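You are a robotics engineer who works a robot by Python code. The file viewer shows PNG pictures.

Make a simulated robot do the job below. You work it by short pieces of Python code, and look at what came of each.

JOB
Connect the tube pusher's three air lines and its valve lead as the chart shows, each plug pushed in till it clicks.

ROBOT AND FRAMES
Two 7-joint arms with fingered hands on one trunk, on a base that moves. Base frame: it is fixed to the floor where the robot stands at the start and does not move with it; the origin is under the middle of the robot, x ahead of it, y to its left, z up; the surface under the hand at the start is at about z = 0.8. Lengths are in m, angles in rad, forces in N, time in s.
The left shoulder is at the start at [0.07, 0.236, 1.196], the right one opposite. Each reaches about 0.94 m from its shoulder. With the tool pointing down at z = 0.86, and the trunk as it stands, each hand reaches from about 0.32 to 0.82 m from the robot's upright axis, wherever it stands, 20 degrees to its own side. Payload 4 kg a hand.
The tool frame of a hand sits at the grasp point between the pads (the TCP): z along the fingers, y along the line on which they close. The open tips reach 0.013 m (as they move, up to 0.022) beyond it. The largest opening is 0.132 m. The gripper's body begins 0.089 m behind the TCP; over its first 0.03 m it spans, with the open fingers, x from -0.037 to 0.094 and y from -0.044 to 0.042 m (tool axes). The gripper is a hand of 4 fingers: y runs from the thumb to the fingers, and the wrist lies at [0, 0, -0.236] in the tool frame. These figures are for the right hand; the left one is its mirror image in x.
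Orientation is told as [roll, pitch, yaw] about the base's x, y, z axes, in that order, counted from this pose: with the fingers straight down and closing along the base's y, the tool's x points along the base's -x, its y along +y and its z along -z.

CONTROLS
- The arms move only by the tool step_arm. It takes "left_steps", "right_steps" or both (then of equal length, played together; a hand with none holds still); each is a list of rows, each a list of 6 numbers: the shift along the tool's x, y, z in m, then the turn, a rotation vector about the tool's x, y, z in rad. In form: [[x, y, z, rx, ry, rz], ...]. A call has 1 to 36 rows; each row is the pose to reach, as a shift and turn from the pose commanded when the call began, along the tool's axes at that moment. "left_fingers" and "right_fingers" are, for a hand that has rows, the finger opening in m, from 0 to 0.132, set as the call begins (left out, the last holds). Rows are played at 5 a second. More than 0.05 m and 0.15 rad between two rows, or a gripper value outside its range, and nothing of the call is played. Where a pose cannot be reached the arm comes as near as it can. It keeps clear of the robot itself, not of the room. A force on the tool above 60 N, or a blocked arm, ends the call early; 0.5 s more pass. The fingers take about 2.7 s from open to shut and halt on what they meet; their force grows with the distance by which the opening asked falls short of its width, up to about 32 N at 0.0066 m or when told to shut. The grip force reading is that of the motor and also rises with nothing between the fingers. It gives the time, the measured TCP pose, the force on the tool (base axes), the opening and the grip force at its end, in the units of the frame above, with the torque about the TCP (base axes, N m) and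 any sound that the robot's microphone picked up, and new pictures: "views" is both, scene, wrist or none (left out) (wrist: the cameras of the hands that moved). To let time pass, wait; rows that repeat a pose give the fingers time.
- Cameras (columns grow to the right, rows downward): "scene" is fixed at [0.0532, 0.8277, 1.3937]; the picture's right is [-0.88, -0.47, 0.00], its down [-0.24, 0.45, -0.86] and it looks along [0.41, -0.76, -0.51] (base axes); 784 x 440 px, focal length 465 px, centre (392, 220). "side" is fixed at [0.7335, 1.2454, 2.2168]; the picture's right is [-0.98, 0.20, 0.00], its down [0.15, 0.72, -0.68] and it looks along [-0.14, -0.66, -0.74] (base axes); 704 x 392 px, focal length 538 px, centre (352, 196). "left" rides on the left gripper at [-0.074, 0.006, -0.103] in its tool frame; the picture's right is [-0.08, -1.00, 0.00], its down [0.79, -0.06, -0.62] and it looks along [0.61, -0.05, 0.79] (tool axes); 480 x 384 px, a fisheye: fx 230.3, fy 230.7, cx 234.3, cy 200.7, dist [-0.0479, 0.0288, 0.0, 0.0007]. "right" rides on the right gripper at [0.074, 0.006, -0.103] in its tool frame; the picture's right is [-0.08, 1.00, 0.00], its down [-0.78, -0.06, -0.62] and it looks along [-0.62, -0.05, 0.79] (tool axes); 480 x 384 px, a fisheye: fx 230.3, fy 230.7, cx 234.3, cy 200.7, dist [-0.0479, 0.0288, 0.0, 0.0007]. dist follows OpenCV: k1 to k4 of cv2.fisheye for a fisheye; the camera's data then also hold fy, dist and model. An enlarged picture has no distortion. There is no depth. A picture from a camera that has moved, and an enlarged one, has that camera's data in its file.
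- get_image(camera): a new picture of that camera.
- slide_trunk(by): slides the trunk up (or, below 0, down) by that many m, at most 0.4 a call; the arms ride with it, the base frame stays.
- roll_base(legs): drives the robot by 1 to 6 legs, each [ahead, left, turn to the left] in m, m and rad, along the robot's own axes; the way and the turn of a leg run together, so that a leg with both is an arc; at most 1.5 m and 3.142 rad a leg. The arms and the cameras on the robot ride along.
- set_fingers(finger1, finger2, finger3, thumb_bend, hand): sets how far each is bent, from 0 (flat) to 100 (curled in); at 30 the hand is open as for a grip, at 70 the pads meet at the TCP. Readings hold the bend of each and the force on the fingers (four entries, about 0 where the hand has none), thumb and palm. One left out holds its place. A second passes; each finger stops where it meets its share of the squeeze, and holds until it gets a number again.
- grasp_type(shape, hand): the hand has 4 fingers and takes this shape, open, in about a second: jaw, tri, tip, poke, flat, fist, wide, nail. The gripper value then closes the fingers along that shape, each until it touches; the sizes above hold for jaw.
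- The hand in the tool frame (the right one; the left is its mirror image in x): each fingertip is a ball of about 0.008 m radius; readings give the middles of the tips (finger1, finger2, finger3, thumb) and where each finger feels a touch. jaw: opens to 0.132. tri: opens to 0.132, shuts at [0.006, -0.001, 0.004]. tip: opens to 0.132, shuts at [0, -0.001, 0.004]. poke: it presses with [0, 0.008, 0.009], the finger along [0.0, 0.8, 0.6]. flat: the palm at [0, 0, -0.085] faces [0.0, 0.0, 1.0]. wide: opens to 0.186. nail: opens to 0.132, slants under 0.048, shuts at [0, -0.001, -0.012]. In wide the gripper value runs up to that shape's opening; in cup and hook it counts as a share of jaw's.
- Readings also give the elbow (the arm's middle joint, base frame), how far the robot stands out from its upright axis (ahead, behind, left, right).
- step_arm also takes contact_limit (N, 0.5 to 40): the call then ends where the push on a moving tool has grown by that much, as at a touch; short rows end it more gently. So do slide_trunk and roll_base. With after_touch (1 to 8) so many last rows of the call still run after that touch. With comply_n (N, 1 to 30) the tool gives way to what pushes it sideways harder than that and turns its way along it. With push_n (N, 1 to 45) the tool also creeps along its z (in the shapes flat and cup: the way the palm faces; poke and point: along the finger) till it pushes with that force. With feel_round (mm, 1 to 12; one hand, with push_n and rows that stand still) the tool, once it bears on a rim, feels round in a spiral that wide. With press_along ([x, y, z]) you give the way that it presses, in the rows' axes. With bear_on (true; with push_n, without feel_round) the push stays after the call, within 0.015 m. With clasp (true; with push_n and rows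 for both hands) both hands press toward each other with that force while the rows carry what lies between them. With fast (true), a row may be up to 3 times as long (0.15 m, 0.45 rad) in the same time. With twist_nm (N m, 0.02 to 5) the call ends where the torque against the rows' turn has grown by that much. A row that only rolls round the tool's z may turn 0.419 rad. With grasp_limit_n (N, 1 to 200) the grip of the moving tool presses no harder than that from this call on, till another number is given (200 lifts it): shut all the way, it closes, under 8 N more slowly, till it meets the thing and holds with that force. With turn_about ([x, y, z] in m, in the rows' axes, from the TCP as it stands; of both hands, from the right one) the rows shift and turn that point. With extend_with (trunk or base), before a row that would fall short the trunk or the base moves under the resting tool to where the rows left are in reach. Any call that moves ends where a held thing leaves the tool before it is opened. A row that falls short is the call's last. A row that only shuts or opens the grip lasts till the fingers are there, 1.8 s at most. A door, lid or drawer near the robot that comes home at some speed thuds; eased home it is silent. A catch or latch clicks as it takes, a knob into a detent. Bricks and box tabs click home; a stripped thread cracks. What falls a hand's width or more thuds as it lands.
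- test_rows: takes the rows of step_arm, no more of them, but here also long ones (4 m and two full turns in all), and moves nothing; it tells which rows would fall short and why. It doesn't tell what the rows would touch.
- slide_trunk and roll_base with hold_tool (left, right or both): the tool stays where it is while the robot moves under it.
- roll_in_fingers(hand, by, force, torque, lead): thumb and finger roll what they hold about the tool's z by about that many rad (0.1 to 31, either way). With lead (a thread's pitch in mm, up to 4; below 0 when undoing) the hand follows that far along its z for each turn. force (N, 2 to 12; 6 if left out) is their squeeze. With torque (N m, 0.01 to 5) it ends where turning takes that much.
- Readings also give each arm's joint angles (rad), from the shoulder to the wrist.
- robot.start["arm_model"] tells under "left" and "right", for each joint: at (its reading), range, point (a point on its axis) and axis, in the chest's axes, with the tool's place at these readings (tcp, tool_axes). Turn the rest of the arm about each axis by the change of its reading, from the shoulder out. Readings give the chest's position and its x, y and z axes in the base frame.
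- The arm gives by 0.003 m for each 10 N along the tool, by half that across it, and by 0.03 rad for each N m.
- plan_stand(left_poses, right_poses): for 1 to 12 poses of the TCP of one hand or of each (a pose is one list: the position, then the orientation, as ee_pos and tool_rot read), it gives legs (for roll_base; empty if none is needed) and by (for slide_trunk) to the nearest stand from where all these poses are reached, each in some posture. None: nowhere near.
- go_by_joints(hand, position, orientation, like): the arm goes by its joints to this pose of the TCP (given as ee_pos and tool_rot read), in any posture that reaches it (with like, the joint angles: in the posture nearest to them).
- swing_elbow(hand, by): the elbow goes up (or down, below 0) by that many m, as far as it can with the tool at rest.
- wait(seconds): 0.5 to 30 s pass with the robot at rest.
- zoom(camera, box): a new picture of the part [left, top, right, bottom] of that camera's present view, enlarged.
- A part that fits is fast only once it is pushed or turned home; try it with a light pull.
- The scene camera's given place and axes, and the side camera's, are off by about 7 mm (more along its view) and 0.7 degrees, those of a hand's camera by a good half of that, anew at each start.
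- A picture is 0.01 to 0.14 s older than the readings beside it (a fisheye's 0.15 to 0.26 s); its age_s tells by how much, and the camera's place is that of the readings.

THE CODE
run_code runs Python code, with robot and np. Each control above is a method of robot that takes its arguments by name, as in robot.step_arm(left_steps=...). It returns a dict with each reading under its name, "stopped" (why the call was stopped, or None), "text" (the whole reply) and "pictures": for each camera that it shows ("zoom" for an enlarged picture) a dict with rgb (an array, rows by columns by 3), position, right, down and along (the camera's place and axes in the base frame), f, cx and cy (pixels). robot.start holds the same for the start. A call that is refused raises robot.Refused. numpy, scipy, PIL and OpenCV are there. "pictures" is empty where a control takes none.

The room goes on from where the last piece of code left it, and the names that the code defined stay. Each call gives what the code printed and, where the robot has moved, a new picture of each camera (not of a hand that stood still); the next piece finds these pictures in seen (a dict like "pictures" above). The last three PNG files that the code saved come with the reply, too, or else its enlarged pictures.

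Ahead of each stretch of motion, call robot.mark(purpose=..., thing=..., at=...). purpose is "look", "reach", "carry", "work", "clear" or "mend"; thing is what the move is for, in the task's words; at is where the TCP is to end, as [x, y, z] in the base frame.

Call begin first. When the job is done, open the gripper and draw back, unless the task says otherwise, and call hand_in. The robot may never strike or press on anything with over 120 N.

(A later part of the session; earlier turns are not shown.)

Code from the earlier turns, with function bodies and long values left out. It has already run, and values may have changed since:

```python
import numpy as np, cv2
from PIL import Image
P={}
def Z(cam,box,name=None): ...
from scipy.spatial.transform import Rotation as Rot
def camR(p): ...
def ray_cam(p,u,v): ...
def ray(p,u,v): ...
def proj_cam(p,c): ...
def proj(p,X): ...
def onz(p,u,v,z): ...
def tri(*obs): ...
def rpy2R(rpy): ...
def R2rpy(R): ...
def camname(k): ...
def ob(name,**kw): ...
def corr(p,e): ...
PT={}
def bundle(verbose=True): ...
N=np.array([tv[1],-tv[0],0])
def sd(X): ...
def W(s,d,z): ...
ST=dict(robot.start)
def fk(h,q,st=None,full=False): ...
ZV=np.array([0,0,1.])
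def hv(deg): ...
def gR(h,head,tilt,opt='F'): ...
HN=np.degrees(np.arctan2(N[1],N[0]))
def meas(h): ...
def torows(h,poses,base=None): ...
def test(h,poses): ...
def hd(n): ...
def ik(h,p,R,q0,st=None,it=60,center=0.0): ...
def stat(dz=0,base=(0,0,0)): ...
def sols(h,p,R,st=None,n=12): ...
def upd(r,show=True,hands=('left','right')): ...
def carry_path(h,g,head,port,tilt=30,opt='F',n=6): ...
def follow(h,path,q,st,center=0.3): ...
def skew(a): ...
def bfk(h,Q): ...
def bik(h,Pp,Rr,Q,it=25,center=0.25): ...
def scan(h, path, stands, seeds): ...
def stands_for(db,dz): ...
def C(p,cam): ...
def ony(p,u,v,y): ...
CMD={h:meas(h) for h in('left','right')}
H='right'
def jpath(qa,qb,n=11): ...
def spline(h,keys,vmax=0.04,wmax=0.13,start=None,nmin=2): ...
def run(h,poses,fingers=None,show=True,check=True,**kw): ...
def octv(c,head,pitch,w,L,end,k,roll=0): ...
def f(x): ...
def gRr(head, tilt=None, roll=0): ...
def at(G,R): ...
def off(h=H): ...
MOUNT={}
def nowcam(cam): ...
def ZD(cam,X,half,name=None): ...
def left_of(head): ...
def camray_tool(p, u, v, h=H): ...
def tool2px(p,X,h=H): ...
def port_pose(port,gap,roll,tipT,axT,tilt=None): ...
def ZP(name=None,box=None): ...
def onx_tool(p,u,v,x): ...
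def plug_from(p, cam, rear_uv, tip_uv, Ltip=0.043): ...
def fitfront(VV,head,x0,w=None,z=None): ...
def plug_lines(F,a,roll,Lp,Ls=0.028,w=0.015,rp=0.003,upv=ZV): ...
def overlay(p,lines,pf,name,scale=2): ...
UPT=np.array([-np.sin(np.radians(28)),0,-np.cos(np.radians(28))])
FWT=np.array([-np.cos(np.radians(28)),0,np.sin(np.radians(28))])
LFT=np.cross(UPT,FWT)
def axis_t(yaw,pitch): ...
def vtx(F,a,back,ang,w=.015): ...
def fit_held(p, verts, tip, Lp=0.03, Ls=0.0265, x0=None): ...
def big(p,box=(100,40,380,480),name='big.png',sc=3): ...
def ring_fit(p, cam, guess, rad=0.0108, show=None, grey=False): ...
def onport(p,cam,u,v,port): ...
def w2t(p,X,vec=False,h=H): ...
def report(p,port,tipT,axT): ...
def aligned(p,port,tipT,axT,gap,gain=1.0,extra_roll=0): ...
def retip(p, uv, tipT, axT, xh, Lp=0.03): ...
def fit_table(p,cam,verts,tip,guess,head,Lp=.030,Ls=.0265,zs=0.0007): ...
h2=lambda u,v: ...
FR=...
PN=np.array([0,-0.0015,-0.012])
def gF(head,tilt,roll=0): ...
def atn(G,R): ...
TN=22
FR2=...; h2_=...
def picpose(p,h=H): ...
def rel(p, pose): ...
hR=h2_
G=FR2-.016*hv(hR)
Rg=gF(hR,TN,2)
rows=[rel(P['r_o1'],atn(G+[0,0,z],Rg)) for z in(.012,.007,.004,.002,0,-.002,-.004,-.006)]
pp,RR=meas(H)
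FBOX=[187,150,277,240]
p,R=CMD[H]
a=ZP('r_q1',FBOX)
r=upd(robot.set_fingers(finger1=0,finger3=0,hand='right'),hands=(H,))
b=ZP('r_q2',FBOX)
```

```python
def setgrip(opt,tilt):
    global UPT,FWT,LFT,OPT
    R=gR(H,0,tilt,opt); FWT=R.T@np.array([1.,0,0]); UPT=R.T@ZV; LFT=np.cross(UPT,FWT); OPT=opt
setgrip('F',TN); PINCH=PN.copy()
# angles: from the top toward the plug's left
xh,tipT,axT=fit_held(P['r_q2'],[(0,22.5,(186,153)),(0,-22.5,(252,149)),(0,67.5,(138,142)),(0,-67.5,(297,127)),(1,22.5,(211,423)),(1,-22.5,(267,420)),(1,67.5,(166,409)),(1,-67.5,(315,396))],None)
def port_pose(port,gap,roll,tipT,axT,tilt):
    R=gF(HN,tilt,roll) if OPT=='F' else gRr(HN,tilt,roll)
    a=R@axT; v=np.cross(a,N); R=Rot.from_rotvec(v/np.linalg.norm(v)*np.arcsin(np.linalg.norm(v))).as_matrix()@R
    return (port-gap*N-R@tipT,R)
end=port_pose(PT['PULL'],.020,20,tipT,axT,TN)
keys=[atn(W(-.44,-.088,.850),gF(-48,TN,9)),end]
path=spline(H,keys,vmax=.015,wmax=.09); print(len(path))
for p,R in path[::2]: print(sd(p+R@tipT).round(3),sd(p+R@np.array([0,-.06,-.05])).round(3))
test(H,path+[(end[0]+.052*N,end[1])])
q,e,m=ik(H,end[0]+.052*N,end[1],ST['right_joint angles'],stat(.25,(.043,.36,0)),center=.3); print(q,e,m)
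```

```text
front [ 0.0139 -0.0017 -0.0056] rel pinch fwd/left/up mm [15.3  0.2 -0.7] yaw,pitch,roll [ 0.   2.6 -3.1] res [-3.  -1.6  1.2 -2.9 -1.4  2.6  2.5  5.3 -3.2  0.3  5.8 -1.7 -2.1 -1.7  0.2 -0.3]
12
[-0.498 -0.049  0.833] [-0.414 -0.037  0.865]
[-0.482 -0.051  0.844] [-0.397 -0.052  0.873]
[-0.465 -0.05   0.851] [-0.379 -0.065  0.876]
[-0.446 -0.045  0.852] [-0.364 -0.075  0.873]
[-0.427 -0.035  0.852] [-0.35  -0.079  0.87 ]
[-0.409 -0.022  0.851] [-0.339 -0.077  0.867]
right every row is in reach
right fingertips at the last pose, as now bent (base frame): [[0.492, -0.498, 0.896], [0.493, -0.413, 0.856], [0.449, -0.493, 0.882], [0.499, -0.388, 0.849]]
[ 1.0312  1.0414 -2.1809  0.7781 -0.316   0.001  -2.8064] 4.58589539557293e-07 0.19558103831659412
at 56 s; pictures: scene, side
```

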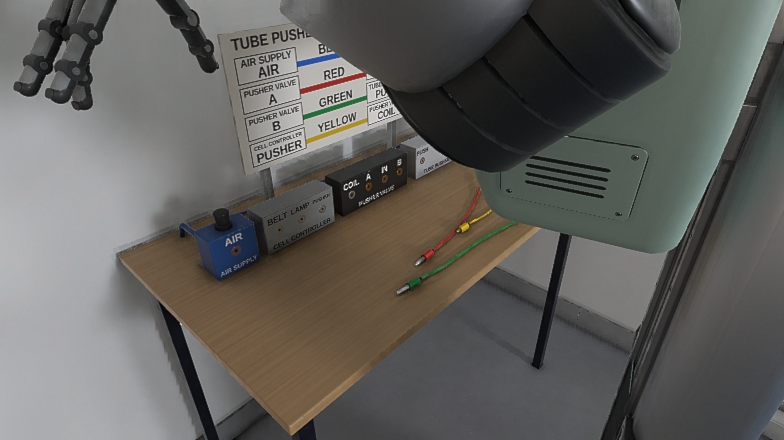

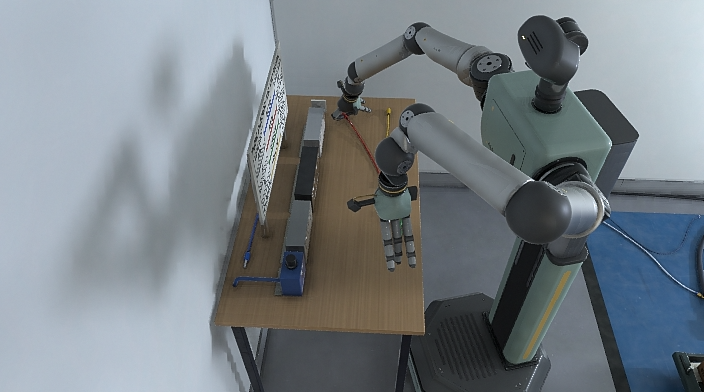

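```python
r=run(H,path); print(r.get('right_touch'))
m0=meas(H); c0=CMD[H]
r=upd(robot.slide_trunk(by=0.09,hold_tool='right'),hands=(H,)); print(r['chest position'],r.get('right_touch')); CMD[H]=meas(H)
p=ZP('r_r1',[160,60,310,240]); ZD('scene',PT['PULL']-.025*N,22,'sc_r1')
p=ZP('r_r2',[187,70,277,160])
```

```text
t 59.3 stopped: None
right pos [0.449, -0.3939, 0.8425] sd [-0.4103 -0.0596  0.8425] rot [0.367, 0.322, 3.0] F [0.4, 0.6, 0.7] M [0.05, 0.0, 0.01] open 0.1059 grip 13.1
   q [1.323, 1.443, -2.124, 1.326, -0.506, -0.258, -3.005] ff [0.1, 13.2, 0.1, 0.1, 13.1, 0.0]
   tips [[0.023, 0.1031, -0.0128], [0.0002, 0.0117, -0.0115], [-0.0235, 0.1037, -0.0131], [-0.0006, -0.0155, -0.0131]] ["right joints allow a turn about the tool's z of: [6.109, 0.0]"]
   err [-0.2566 -0.7995  0.064 ] [ 0.0008 -0.0039 -0.0018]
[None, [0.0009, 0.006, -0.0095], None, [-0.0002, -0.0085, -0.0123]]
t 61.3 stopped: None
right pos [0.4487, -0.3939, 0.8409] sd [-0.4103 -0.0598  0.8409] rot [0.364, 0.323, 2.998] F [0.3, -0.2, -0.1] M [-0.04, -0.02, -0.02] open 0.1059 grip 13.2
   q [1.086, 1.196, -2.231, 1.056, -0.265, -0.15, -2.817] ff [0.0, 13.1, 0.0, 0.0, 13.5, 0.0]
[0.0441, 0.3567, 1.4427] [None, [0.0017, 0.0059, -0.0094], None, [0.0, -0.0092, -0.0121]]
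sc_r1 f 4611.9 expected at [390.7 217.4]
at 62 s; pictures: scene, right, left, side, 168_zoom.png, 169_zoom.png, 170_zoom.png
```

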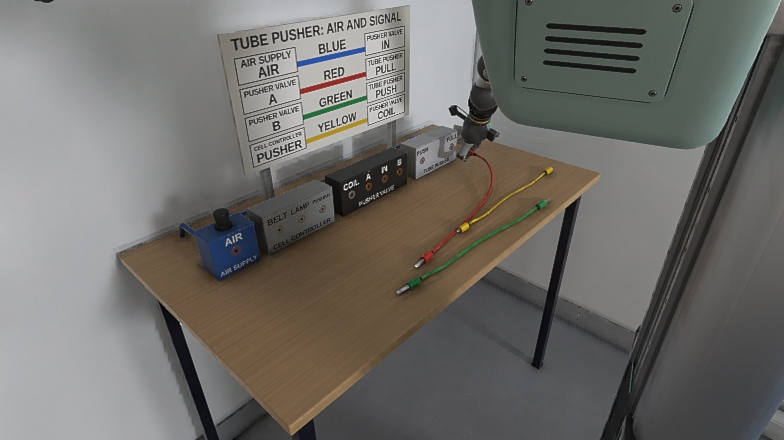

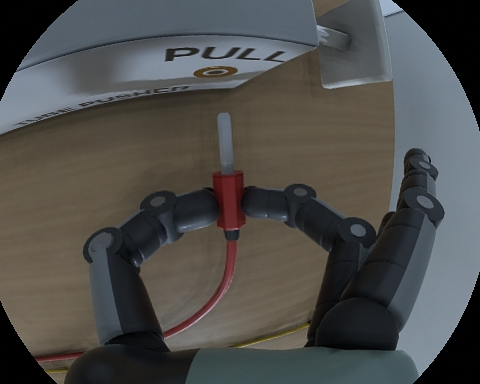

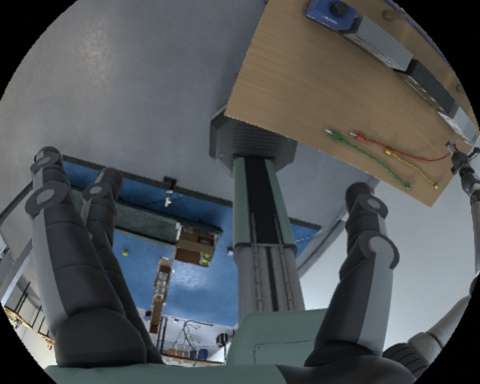

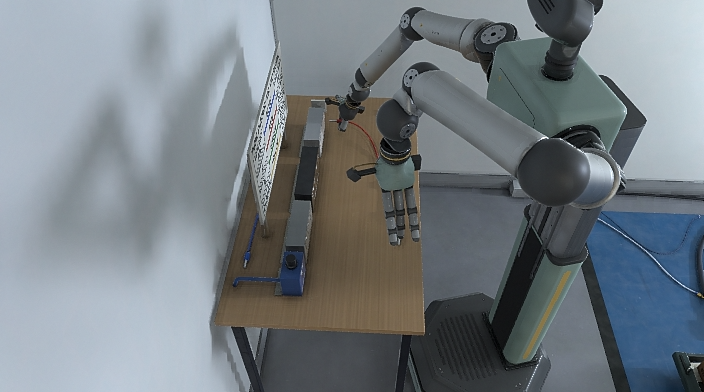

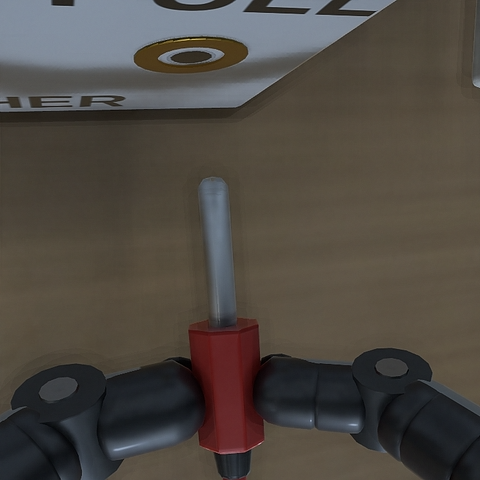

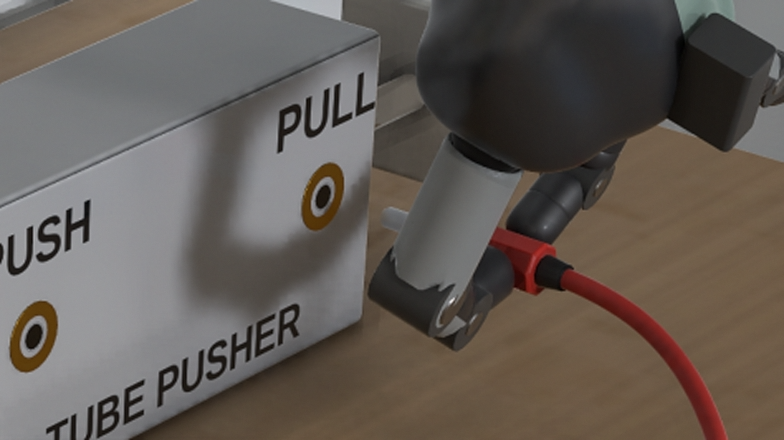

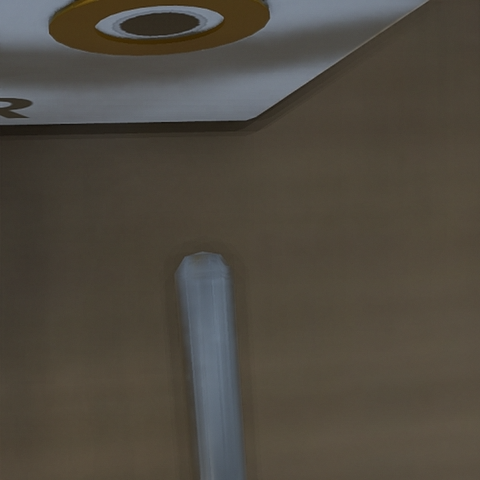

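```python
def T2(ph,uvh,ps,uvs,cam='scene'):
    # point on the hand camera's ray, at the depth that the fixed camera gives
    o,d=ray(C(ph,'right'),*uvh); o2,d2=ray(C(ps,cam),*uvs); M=np.eye(3)-np.outer(d2,d2)
    t=-(d@M@(o-o2))/(d@M@d); X=o+t*d; return X,np.linalg.norm(M@(X-o2))
tip,e1=T2(P['r_r2'],(203,259),P['sc_r1'],(385,215)); po,e2=T2(P['r_r1'],(191,55.5),P['sc_r1'],(323,196)); rear,e3=T2(P['r_r1'],(234,476),P['sc_r1'],(567,278))
print(sd(tip),sd(po),sd(rear),e1,e2,e3,np.linalg.norm(tip-rear))
ax=(tip-rear)/np.linalg.norm(tip-rear)
tT=w2t(P['r_r1'],tip); aT=w2t(P['r_r1'],ax,True); print(tT,tipT,aT,axT)
report(P['r_r1'],po,tT,aT)
ring_fit(P['r_r1'],'right',po,rad=.0104)
p=ZP('r_r3',FBOX); B=big(p,(110,90,350,450))
```

```text
[-0.4048 -0.0195  0.8507] [-0.4022  0.0013  0.852 ] [-0.4042 -0.0854  0.8495] 0.0011486199321274287 0.0009729115952507449 0.0007625108980189928 0.06582318227363336
[ 0.0422 -0.0012  0.0031] [ 0.0422 -0.0017  0.0044] [0.9477 0.0113 0.319 ] [ 0.943  -0.0003  0.3329]
tip rel port  s -2.6  d -20.8  z -1.3 mm;  axis yaw -0.5 pitch 1.0 deg
ring [-0.4024  0.0013  0.8511] rad 0.01035 n 25 inl 25 px [191.3  57. ]
at 63 s; pictures: big.png
```

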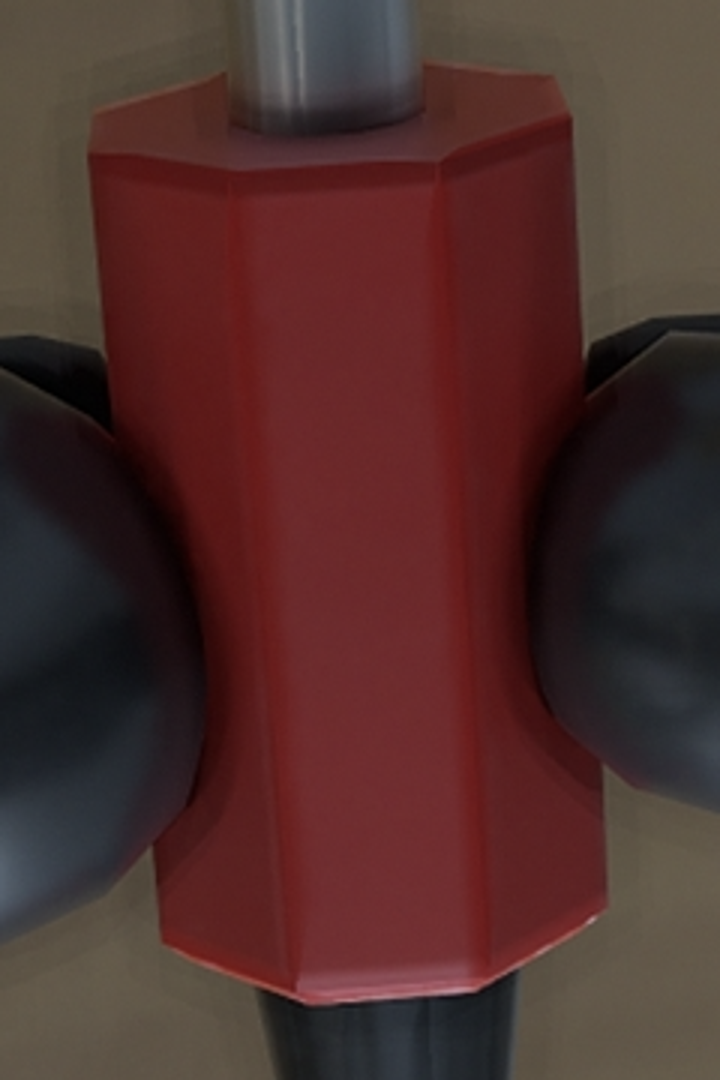

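```python
tipT,axT=tT,aT
tgt=aligned(P['r_r1'],po,tipT,axT,.002)
robot.mark(purpose='work',thing='red air line plug into TUBE PUSHER PULL',at=[float(x) for x in tgt[0]+.032*N])
r=run(H,spline(H,[tgt],vmax=.007,wmax=.04))
ZP('r_s1',[187,70,277,160]); ZD('scene',PT['PULL']-.012*N,20,'sc_s1')
```

```text
tip rel port  s -2.6  d -20.8  z -1.3 mm;  axis yaw -0.5 pitch 1.0 deg
t 64.3 stopped: None
right pos [0.4678, -0.395, 0.844] sd [-0.4065 -0.0411  0.844 ] rot [0.363, 0.309, 3.005] F [0.0, 0.5, -0.5] M [0.0, 0.0, -0.01] open 0.1058 grip 12.7
   q [1.098, 1.154, -2.222, 0.991, -0.305, -0.105, -2.824] ff [0.0, 13.1, 0.1, 0.1, 13.0, 0.0]
   tips [[0.023, 0.1031, -0.0128], [0.0002, 0.0117, -0.0115], [-0.0235, 0.1037, -0.0131], [-0.0006, -0.0155, -0.0131]] ["right joints allow a turn about the tool's z of: [6.283, -0.349]"]
   err [0.474  1.5178 0.9706] [-0.0017 -0.0038 -0.0016]
sc_s1 f 5111.9 expected at [395.2 215.4]
at 64 s; pictures: scene, right, side, 175_zoom.png, 176_zoom.png
```

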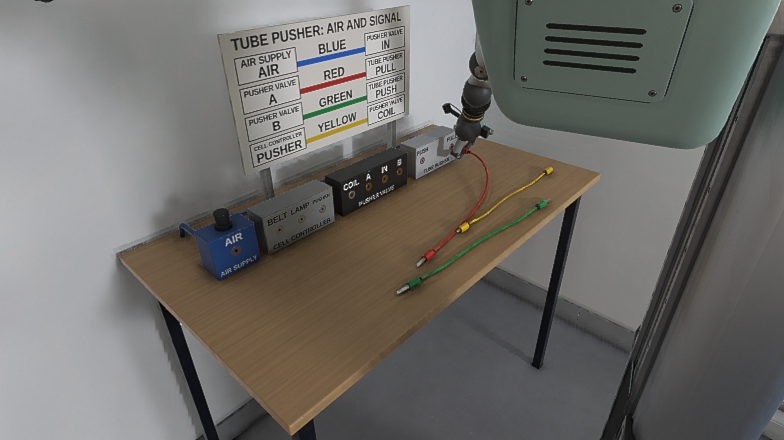

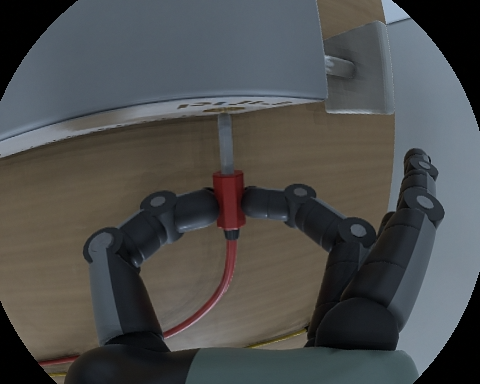

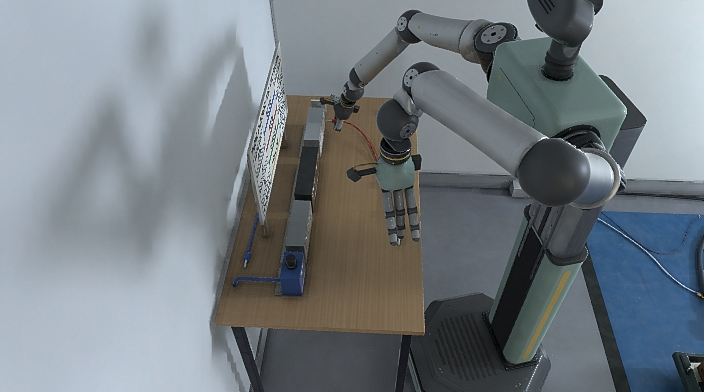

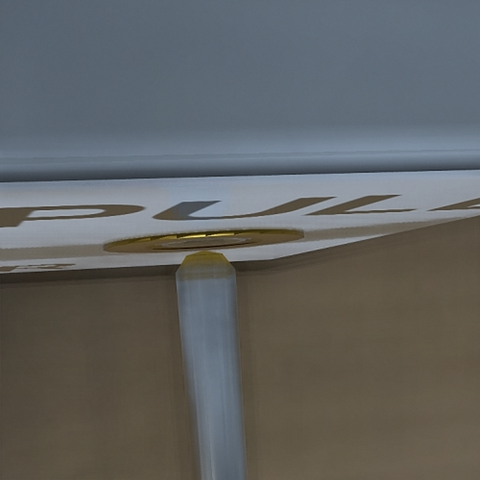

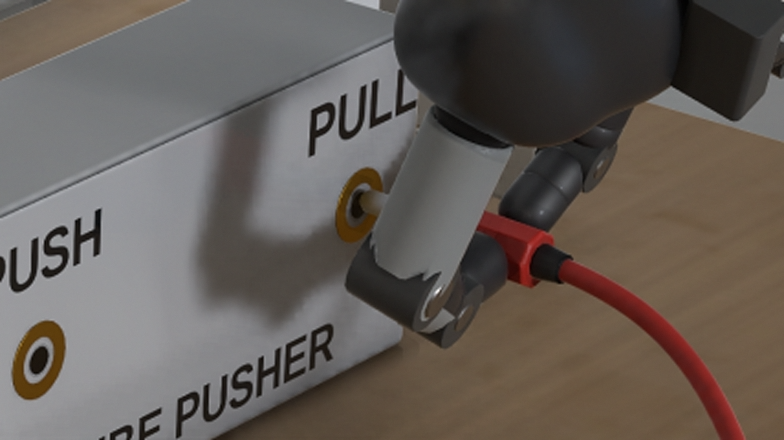

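```python
tip,e1=T2(P['r_s1'],(205,257),P['sc_s1'],(364,201.5)); po,e2=T2(P['r_s1'],(204,241),P['sc_s1'],(359,204)); print(sd(tip),sd(po),e1,e2)
tT=w2t(P['r_s1'],tip); print(tT,tipT)
tgt=aligned(P['r_s1'],po,tT,axT,.001,gain=0)
rows=[tgt]+[(tgt[0]+N*x,tgt[1]) for x in(.002,.004,.006,.008,.011,.015,.020,.025,.029,.032)]
r=run(H,rows,contact_limit=5); print(r.get('right_touch')); print('depth',(meas(H)[0]-tgt[0])@N-.001)
ZP('r_t1',[177,100,287,240]); ZD('scene',PT['PULL']-.012*N,20,'sc_t1')
```

```text
[-0.4006 -0.0012  0.8538] [-0.401   0.0004  0.8525] 0.001015252180319854 0.0008057420470194228
[ 0.0422 -0.0011  0.0033] [ 0.0422 -0.0012  0.0031]
tip rel port  s 0.4  d -1.6  z 1.3 mm;  axis yaw -0.0 pitch 0.5 deg
t 67.6 stopped: stopped in row 9 (right hand): the force on the tool changed by as much as was asked; the commanded pose now lies on the row's line, as far along as the tool got
right pos [0.4823, -0.3998, 0.8416] sd [-0.4074 -0.0259  0.8416] rot [0.362, 0.312, 3.008] F [2.4, -0.7, -0.4] M [-0.03, 0.05, -0.01] open 0.1059 grip 13.2
   q [1.08, 1.11, -2.213, 0.913, -0.311, -0.063, -2.815] ff [0.0, 12.9, 0.1, 0.0, 13.4, 0.0]
   tips [[0.023, 0.1031, -0.0128], [0.0002, 0.0117, -0.0115], [-0.0235, 0.1037, -0.0131], [-0.0007, -0.0152, -0.0118]] ["right joints allow a turn about the tool's z of: [6.283, -0.349]", "stopped in row 9 (right hand): the force on the tool changed by as much as was asked; the commanded pose now lies on the row's line, as far along as the tool got"]
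   err [-16.4354   5.4327  -0.1752] [-0.0012 -0.0069  0.0017]
[None, [-0.0002, 0.006, -0.0095], None, [0.0002, -0.0086, -0.012]]
depth 0.013721197043527585
sc_t1 f 5111.9 expected at [395.2 215.4]
at 68 s; pictures: scene, right, side, 180_zoom.png, 181_zoom.png
```

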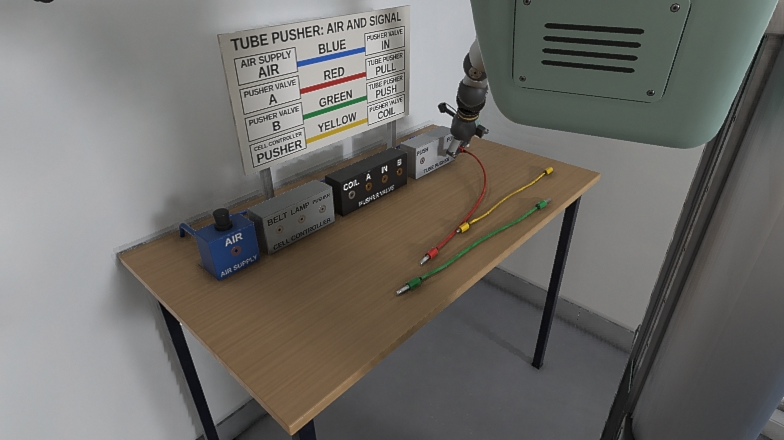

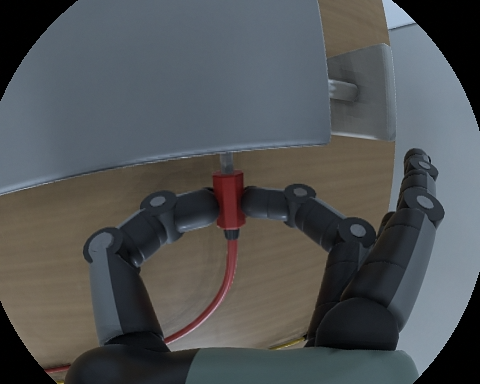

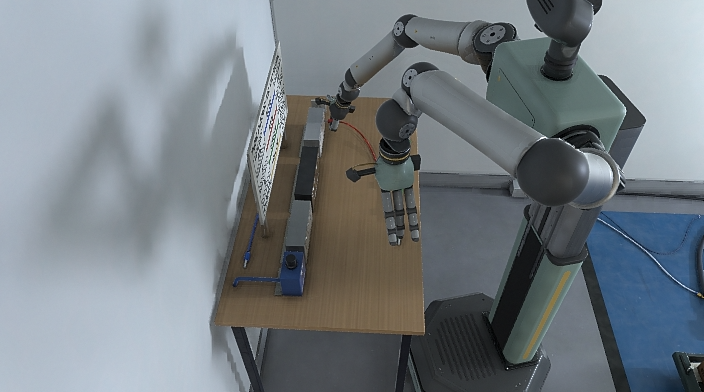

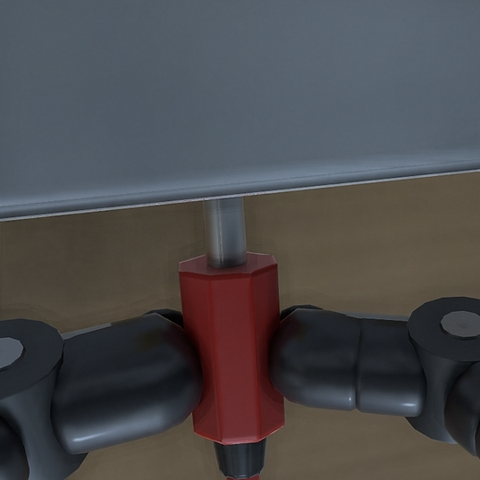

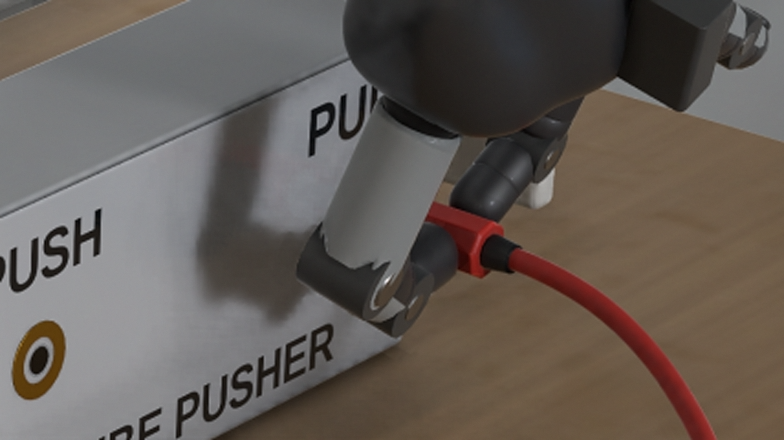

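```python
q=C(P['r_t1'],'right'); e=onz(q,226,197,.894); f_=onz(q,228,260,.8515); print('gap',(e-f_)@N,sd(e),sd(f_))
p,R=CMD[H]
r=run(H,[(p+N*x,R) for x in(.002,.004,.006,.008,.010,.012,.014,.016,.018)],contact_limit=18); print(r.get('right_touch')); print('went',(meas(H)[0]-p)@N); print([k for k in r if not k.startswith(('left','right'))])
ZP('r_t2',[177,100,287,240]); ZD('scene',PT['PULL']-.012*N,20,'sc_t2')
```

```text
gap 0.014489364941628934 [-0.3907  0.0024  0.894 ] [-0.4026 -0.0121  0.8515]
t 69.9 stopped: None
right pos [0.4945, -0.4038, 0.8427] sd [-0.4082 -0.013   0.8427] rot [0.364, 0.3, 3.007] F [-10.4, 4.0, 2.9] M [-0.03, -0.12, 0.04] open 0.1058 grip 15.5
   q [1.065, 1.054, -2.21, 0.817, -0.332, -0.007, -2.808] ff [0.0, 15.4, 0.0, 0.0, 16.3, 0.0]
   tips [[0.023, 0.1031, -0.0128], [-0.0001, 0.0109, -0.0118], [-0.0235, 0.1037, -0.0131], [-0.0001, -0.0148, -0.0135]] ["right joints allow a turn about the tool's z of: [6.283, -0.349]"]
   err [-5.1989  0.6127  1.1   ] [-0.0003  0.0121 -0.0016]
[None, [0.001, 0.0069, -0.0104], None, [-0.0007, -0.0092, -0.0133]]
went 0.012817658474182628
['stopped', 'text', 'time', 'trunk travel left (down, up)', 'robot x, y, heading', 'stands out', 'chest position', 'chest axes', 'pictures']
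sc_t2 f 5111.9 expected at [395.2 215.4]
at 70 s; pictures: scene, right, side, 185_zoom.png, 186_zoom.png
```

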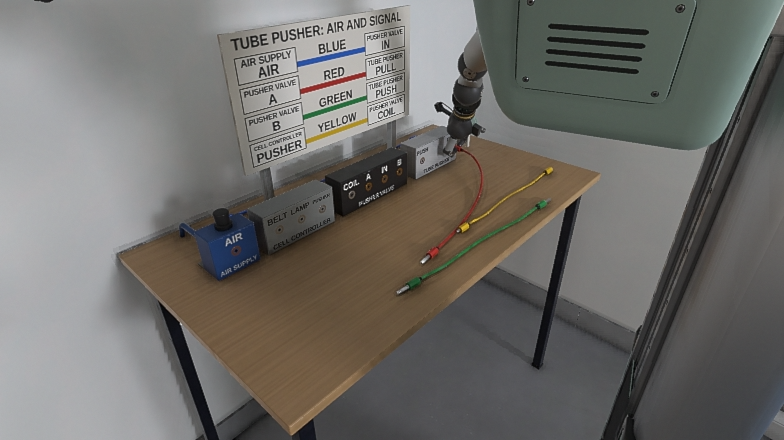

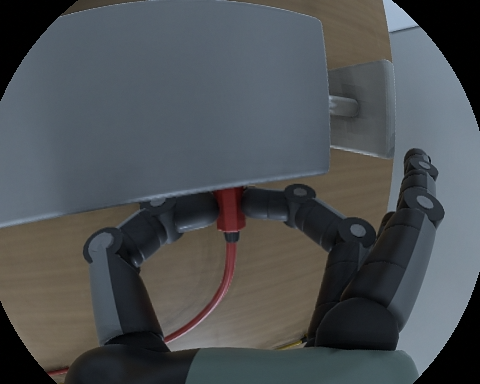

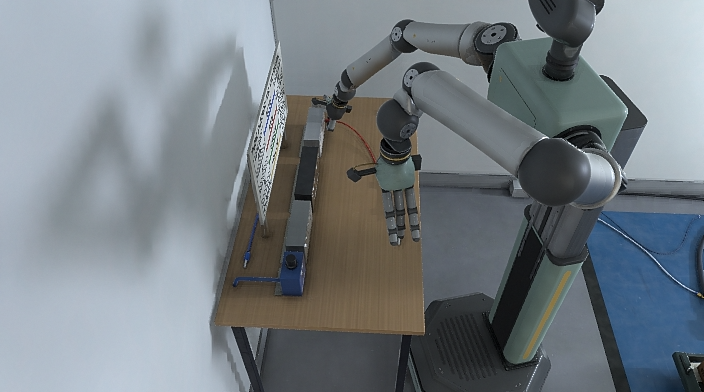

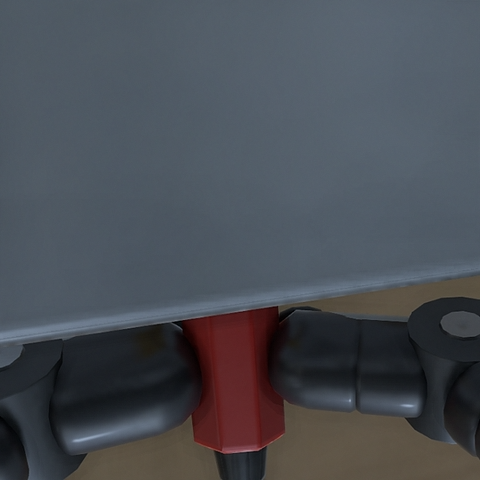

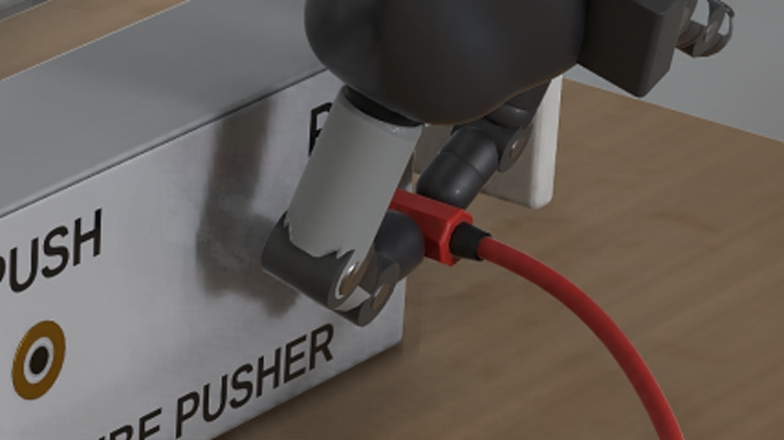

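```python
p,R=CMD[H]; m0=meas(H)[0]
r=run(H,[(p+N*x,R) for x in(.0015,.003,.0045,.006)],contact_limit=12); print(r.get('right_touch')); print('went',(meas(H)[0]-m0)@N); print([k for k in r if not k.startswith(('left','right'))])
ZP('r_t3',[177,100,287,240]); ZD('scene',PT['PULL']-.012*N,20,'sc_t3')
```

```text
t 71.0 stopped: None
right pos [0.4985, -0.4066, 0.8427] sd [-0.4098 -0.0085  0.8427] rot [0.364, 0.3, 3.007] F [-10.5, 5.0, 1.9] M [-0.03, -0.11, 0.02] open 0.1058 grip 15.5
   q [1.056, 1.035, -2.206, 0.78, -0.335, 0.016, -2.806] ff [0.0, 14.8, 0.0, 0.1, 16.6, 0.1]
   tips [[0.023, 0.1031, -0.0128], [-0.0001, 0.0109, -0.0118], [-0.0235, 0.1037, -0.0131], [-0.0001, -0.0148, -0.0135]] ["right joints allow a turn about the tool's z of: [6.283, -0.349]", 'heard: snap']
   err [-6.9986 -0.6497  1.1   ] [-0.0003  0.0121 -0.0016]
[None, [0.0008, 0.0064, -0.0106], None, [-0.0001, -0.0087, -0.0119]]
went 0.004583964602904804
['stopped', 'text', 'time', 'trunk travel left (down, up)', 'robot x, y, heading', 'stands out', 'chest position', 'chest axes', 'heard', 'pictures']
sc_t3 f 5111.9 expected at [395.2 215.4]
at 71 s; pictures: scene, right, side, 190_zoom.png, 191_zoom.png
```

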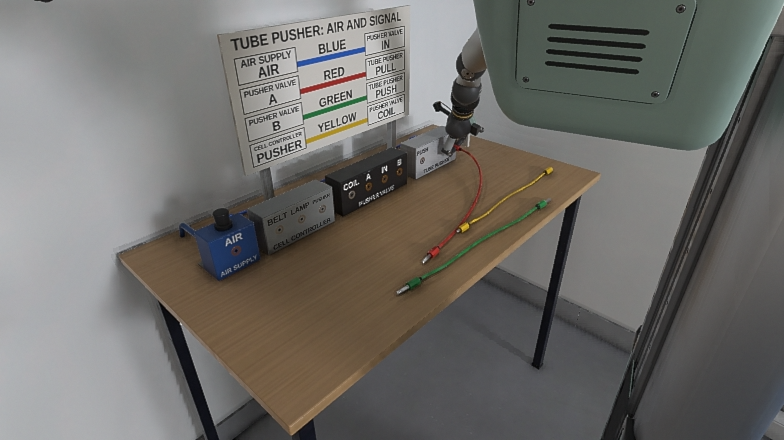

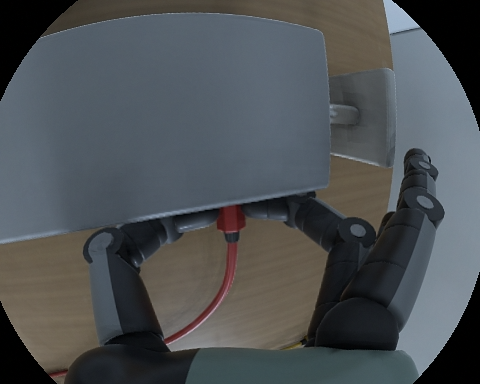

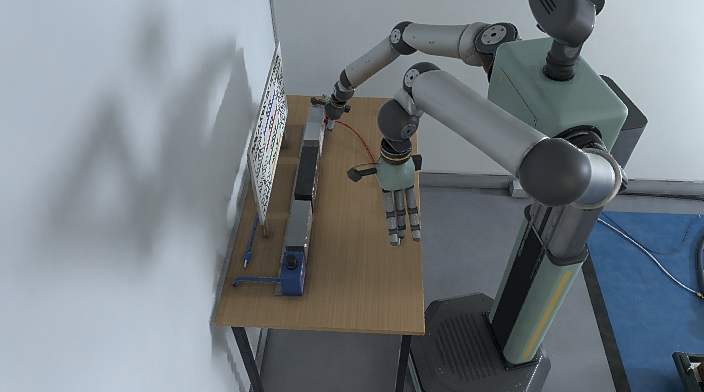

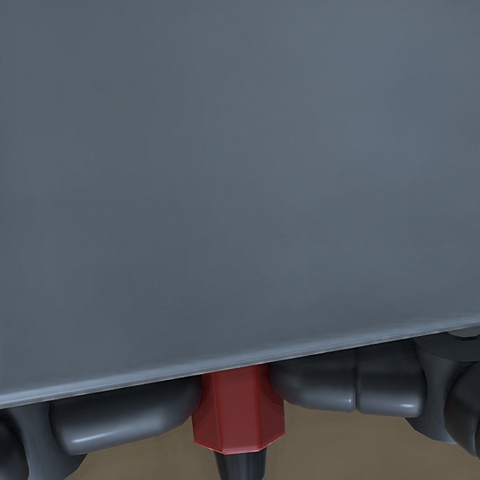

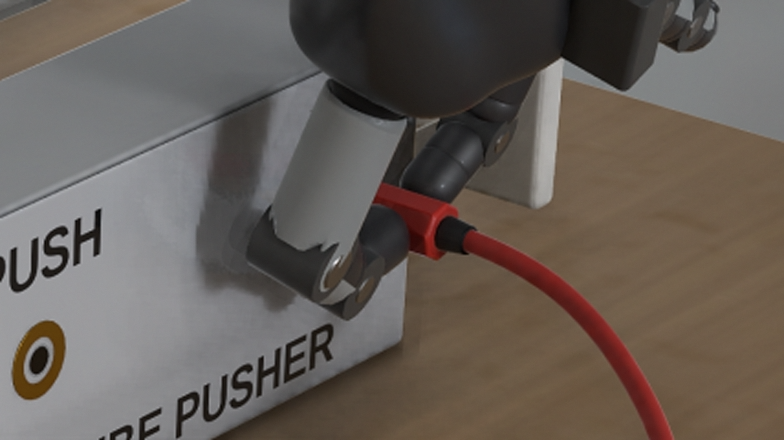

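```python
p,R=CMD[H]; m0=meas(H)[0]
r=run(H,[(p-N*x,R) for x in(.002,.004,.0055)]); print('F along N',np.array(r['right_wrist_force'])@N,'went',(meas(H)[0]-m0)@N)
a=ZD('scene',PT['PULL']-.012*N,20,'sc_t4')
Image.fromarray(np.hstack([P['sc_t3']['rgb'][120:340,330:560],a['rgb'][120:340,330:560]])).resize((1380,660),Image.BICUBIC).save('cmp.png')
```

```text
t 71.9 stopped: None
right pos [0.4982, -0.4063, 0.843] sd [-0.4096 -0.0088  0.843 ] rot [0.363, 0.302, 3.008] F [-3.1, 1.5, -0.1] M [0.0, -0.03, 0.01] open 0.1059 grip 14.8
   q [1.061, 1.047, -2.206, 0.799, -0.332, 0.003, -2.808] ff [0.0, 14.5, 0.1, 0.0, 15.4, 0.1]
   tips [[0.023, 0.1031, -0.0128], [-0.0001, 0.0109, -0.0118], [-0.0235, 0.1037, -0.0131], [-0.0001, -0.0148, -0.0135]] ["right joints allow a turn about the tool's z of: [6.283, -0.349]"]
   err [-1.9822 -1.7591  1.4   ] [ 0.0004  0.01   -0.0003]
F along N -3.380876424446462 went -0.0003668610061916598
sc_t4 f 5111.9 expected at [395.2 215.4]
at 72 s; pictures: scene, side, cmp.png
```

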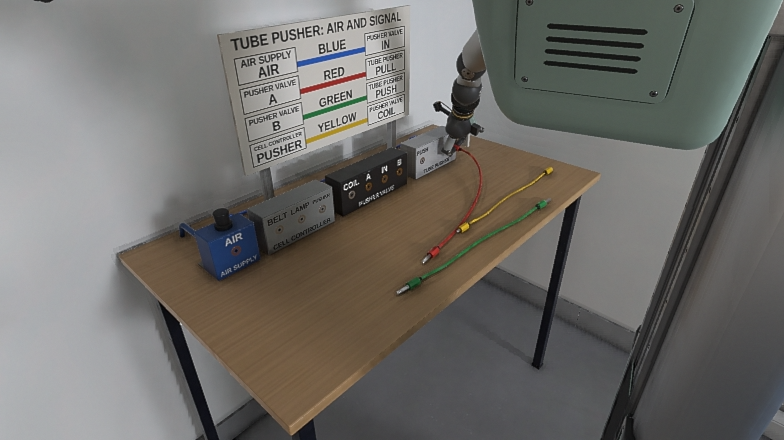

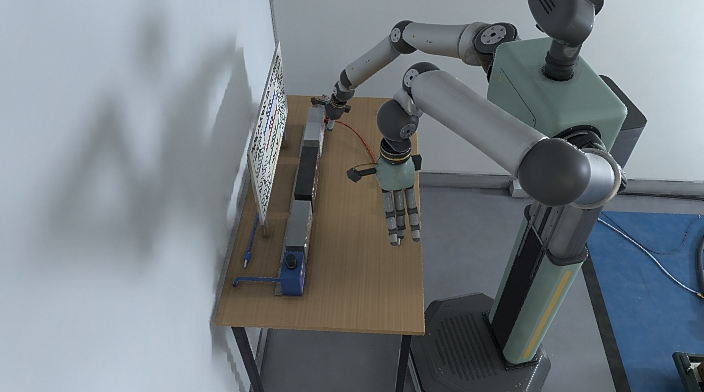

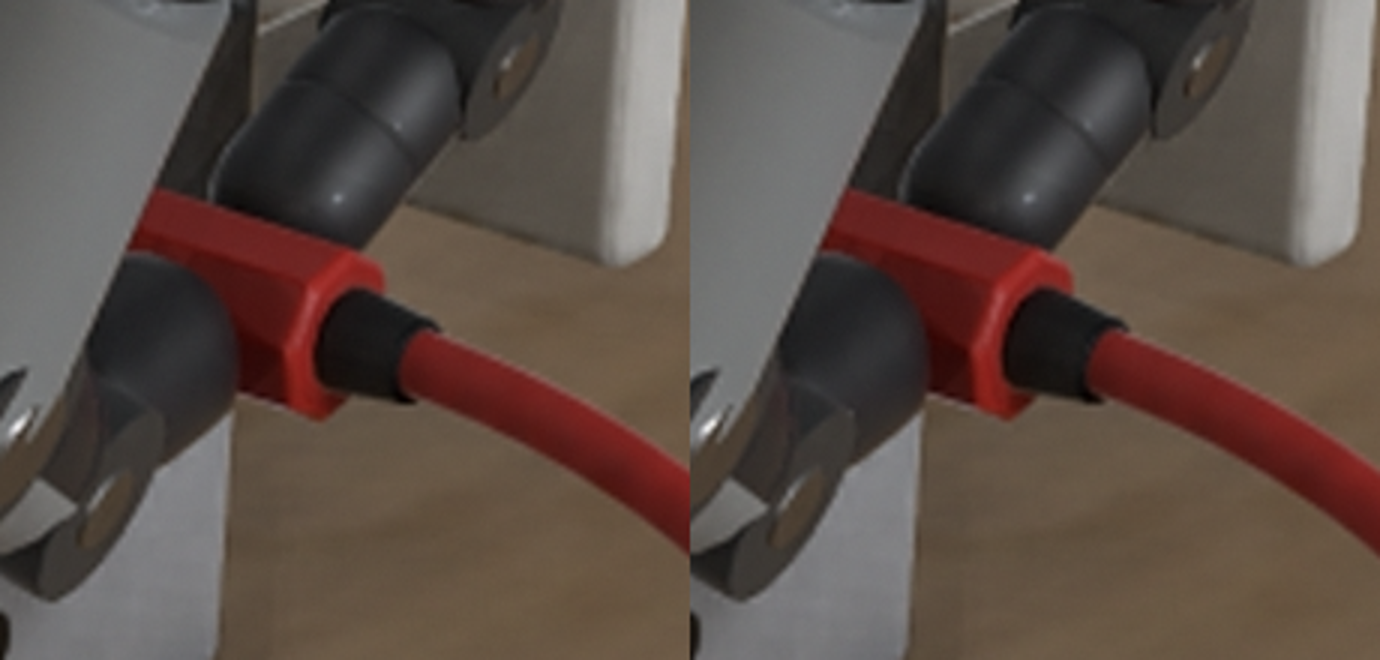

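```python
p,R=CMD[H]; m0=meas(H)[0]
r=run(H,[(p-N*x,R) for x in(.003,.0065)]); print('F along N',np.array(r['right_wrist_force'])@N,'went',(meas(H)[0]-m0)@N)
a=ZD('scene',PT['PULL']-.012*N,20,'sc_t5')
Image.fromarray(np.hstack([P['sc_t3']['rgb'][120:340,330:560],a['rgb'][120:340,330:560]])).resize((1380,660),Image.BICUBIC).save('cmp.png')
```

```text
t 72.7 stopped: None
right pos [0.498, -0.4044, 0.8425] sd [-0.4078 -0.0095  0.8425] rot [0.365, 0.309, 3.007] F [4.5, -2.0, 0.7] M [0.04, 0.04, -0.04] open 0.1059 grip 13.1
   q [1.07, 1.063, -2.206, 0.831, -0.326, -0.016, -2.81] ff [0.1, 13.5, 0.1, 0.0, 12.8, 0.0]
   tips [[0.023, 0.1031, -0.0128], [-0.0003, 0.0119, -0.0105], [-0.0235, 0.1037, -0.0131], [0.0004, -0.0148, -0.0121]] ["right joints allow a turn about the tool's z of: [6.283, -0.349]"]
   err [ 4.1007 -1.5248  0.9   ] [-0.0024  0.0034 -0.0019]
F along N 4.862257843603018 went -0.0006802209336323337
sc_t5 f 5111.9 expected at [395.2 215.4]
at 73 s; pictures: scene, side, cmp.png
```

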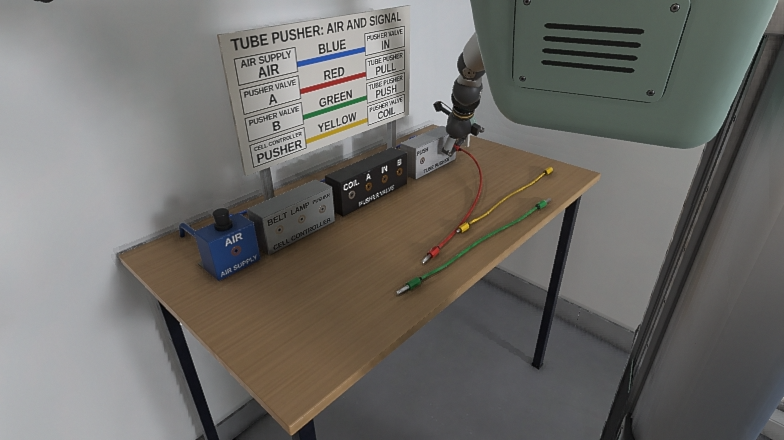

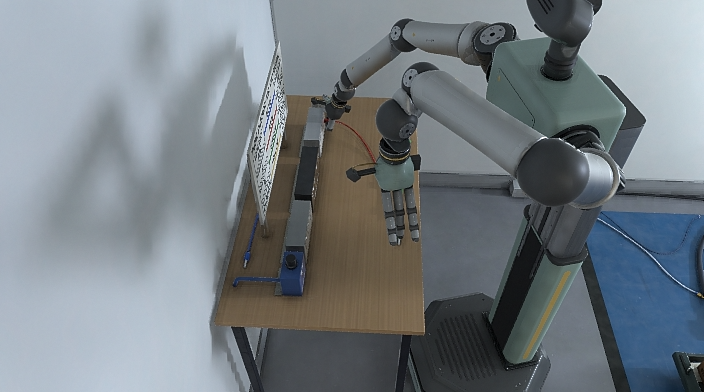

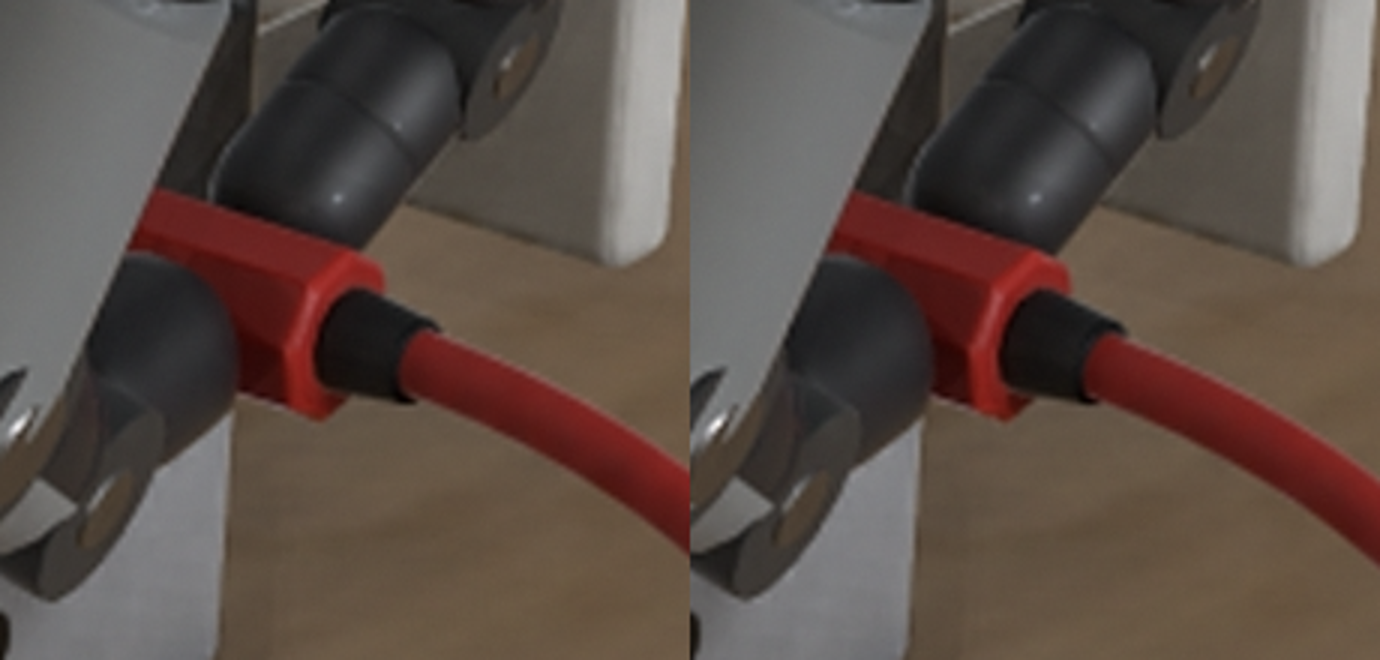

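```python
p,R=CMD[H]
robot.mark(purpose='clear',thing='red air line plug in TUBE PUSHER PULL',at=[float(x) for x in p-.04*N+.06*ZV])
r=run(H,[(p-N*.001,R)],fingers=0.028); print(r['right_shape'],r['right_bend'],r.get('right_touch'))
ZD('scene',W(-.08,-.24,.81),45,'sc_u1')
```

```text
t 74.2 stopped: None
right pos [0.4926, -0.4039, 0.8429] sd [-0.4087 -0.0148  0.8429] rot [0.363, 0.301, 3.006] F [0.1, -0.2, -0.6] M [0.01, 0.01, -0.01] open 0.0277 grip 0.1
   q [1.07, 1.07, -2.208, 0.84, -0.326, -0.019, -2.812] ff [0.0, 0.0, 0.0, 0.1, 0.1, 0.0]
   tips [[0.0232, 0.1024, -0.0122], [-0.0002, 0.0218, -0.0108], [-0.023, 0.1032, -0.0119], [0.0, -0.0236, -0.0132]] ["right joints allow a turn about the tool's z of: [6.283, -0.349]"]
   err [-0.3327 -1.2811  1.3   ] [ 0.0005  0.011  -0.0023]
nail [1.0, 67.0, 0.0, 50.0] None
sc_u1 f 2272.0 expected at [390.2 222.4]
at 74 s; pictures: scene, right, side, 203_zoom.png
```

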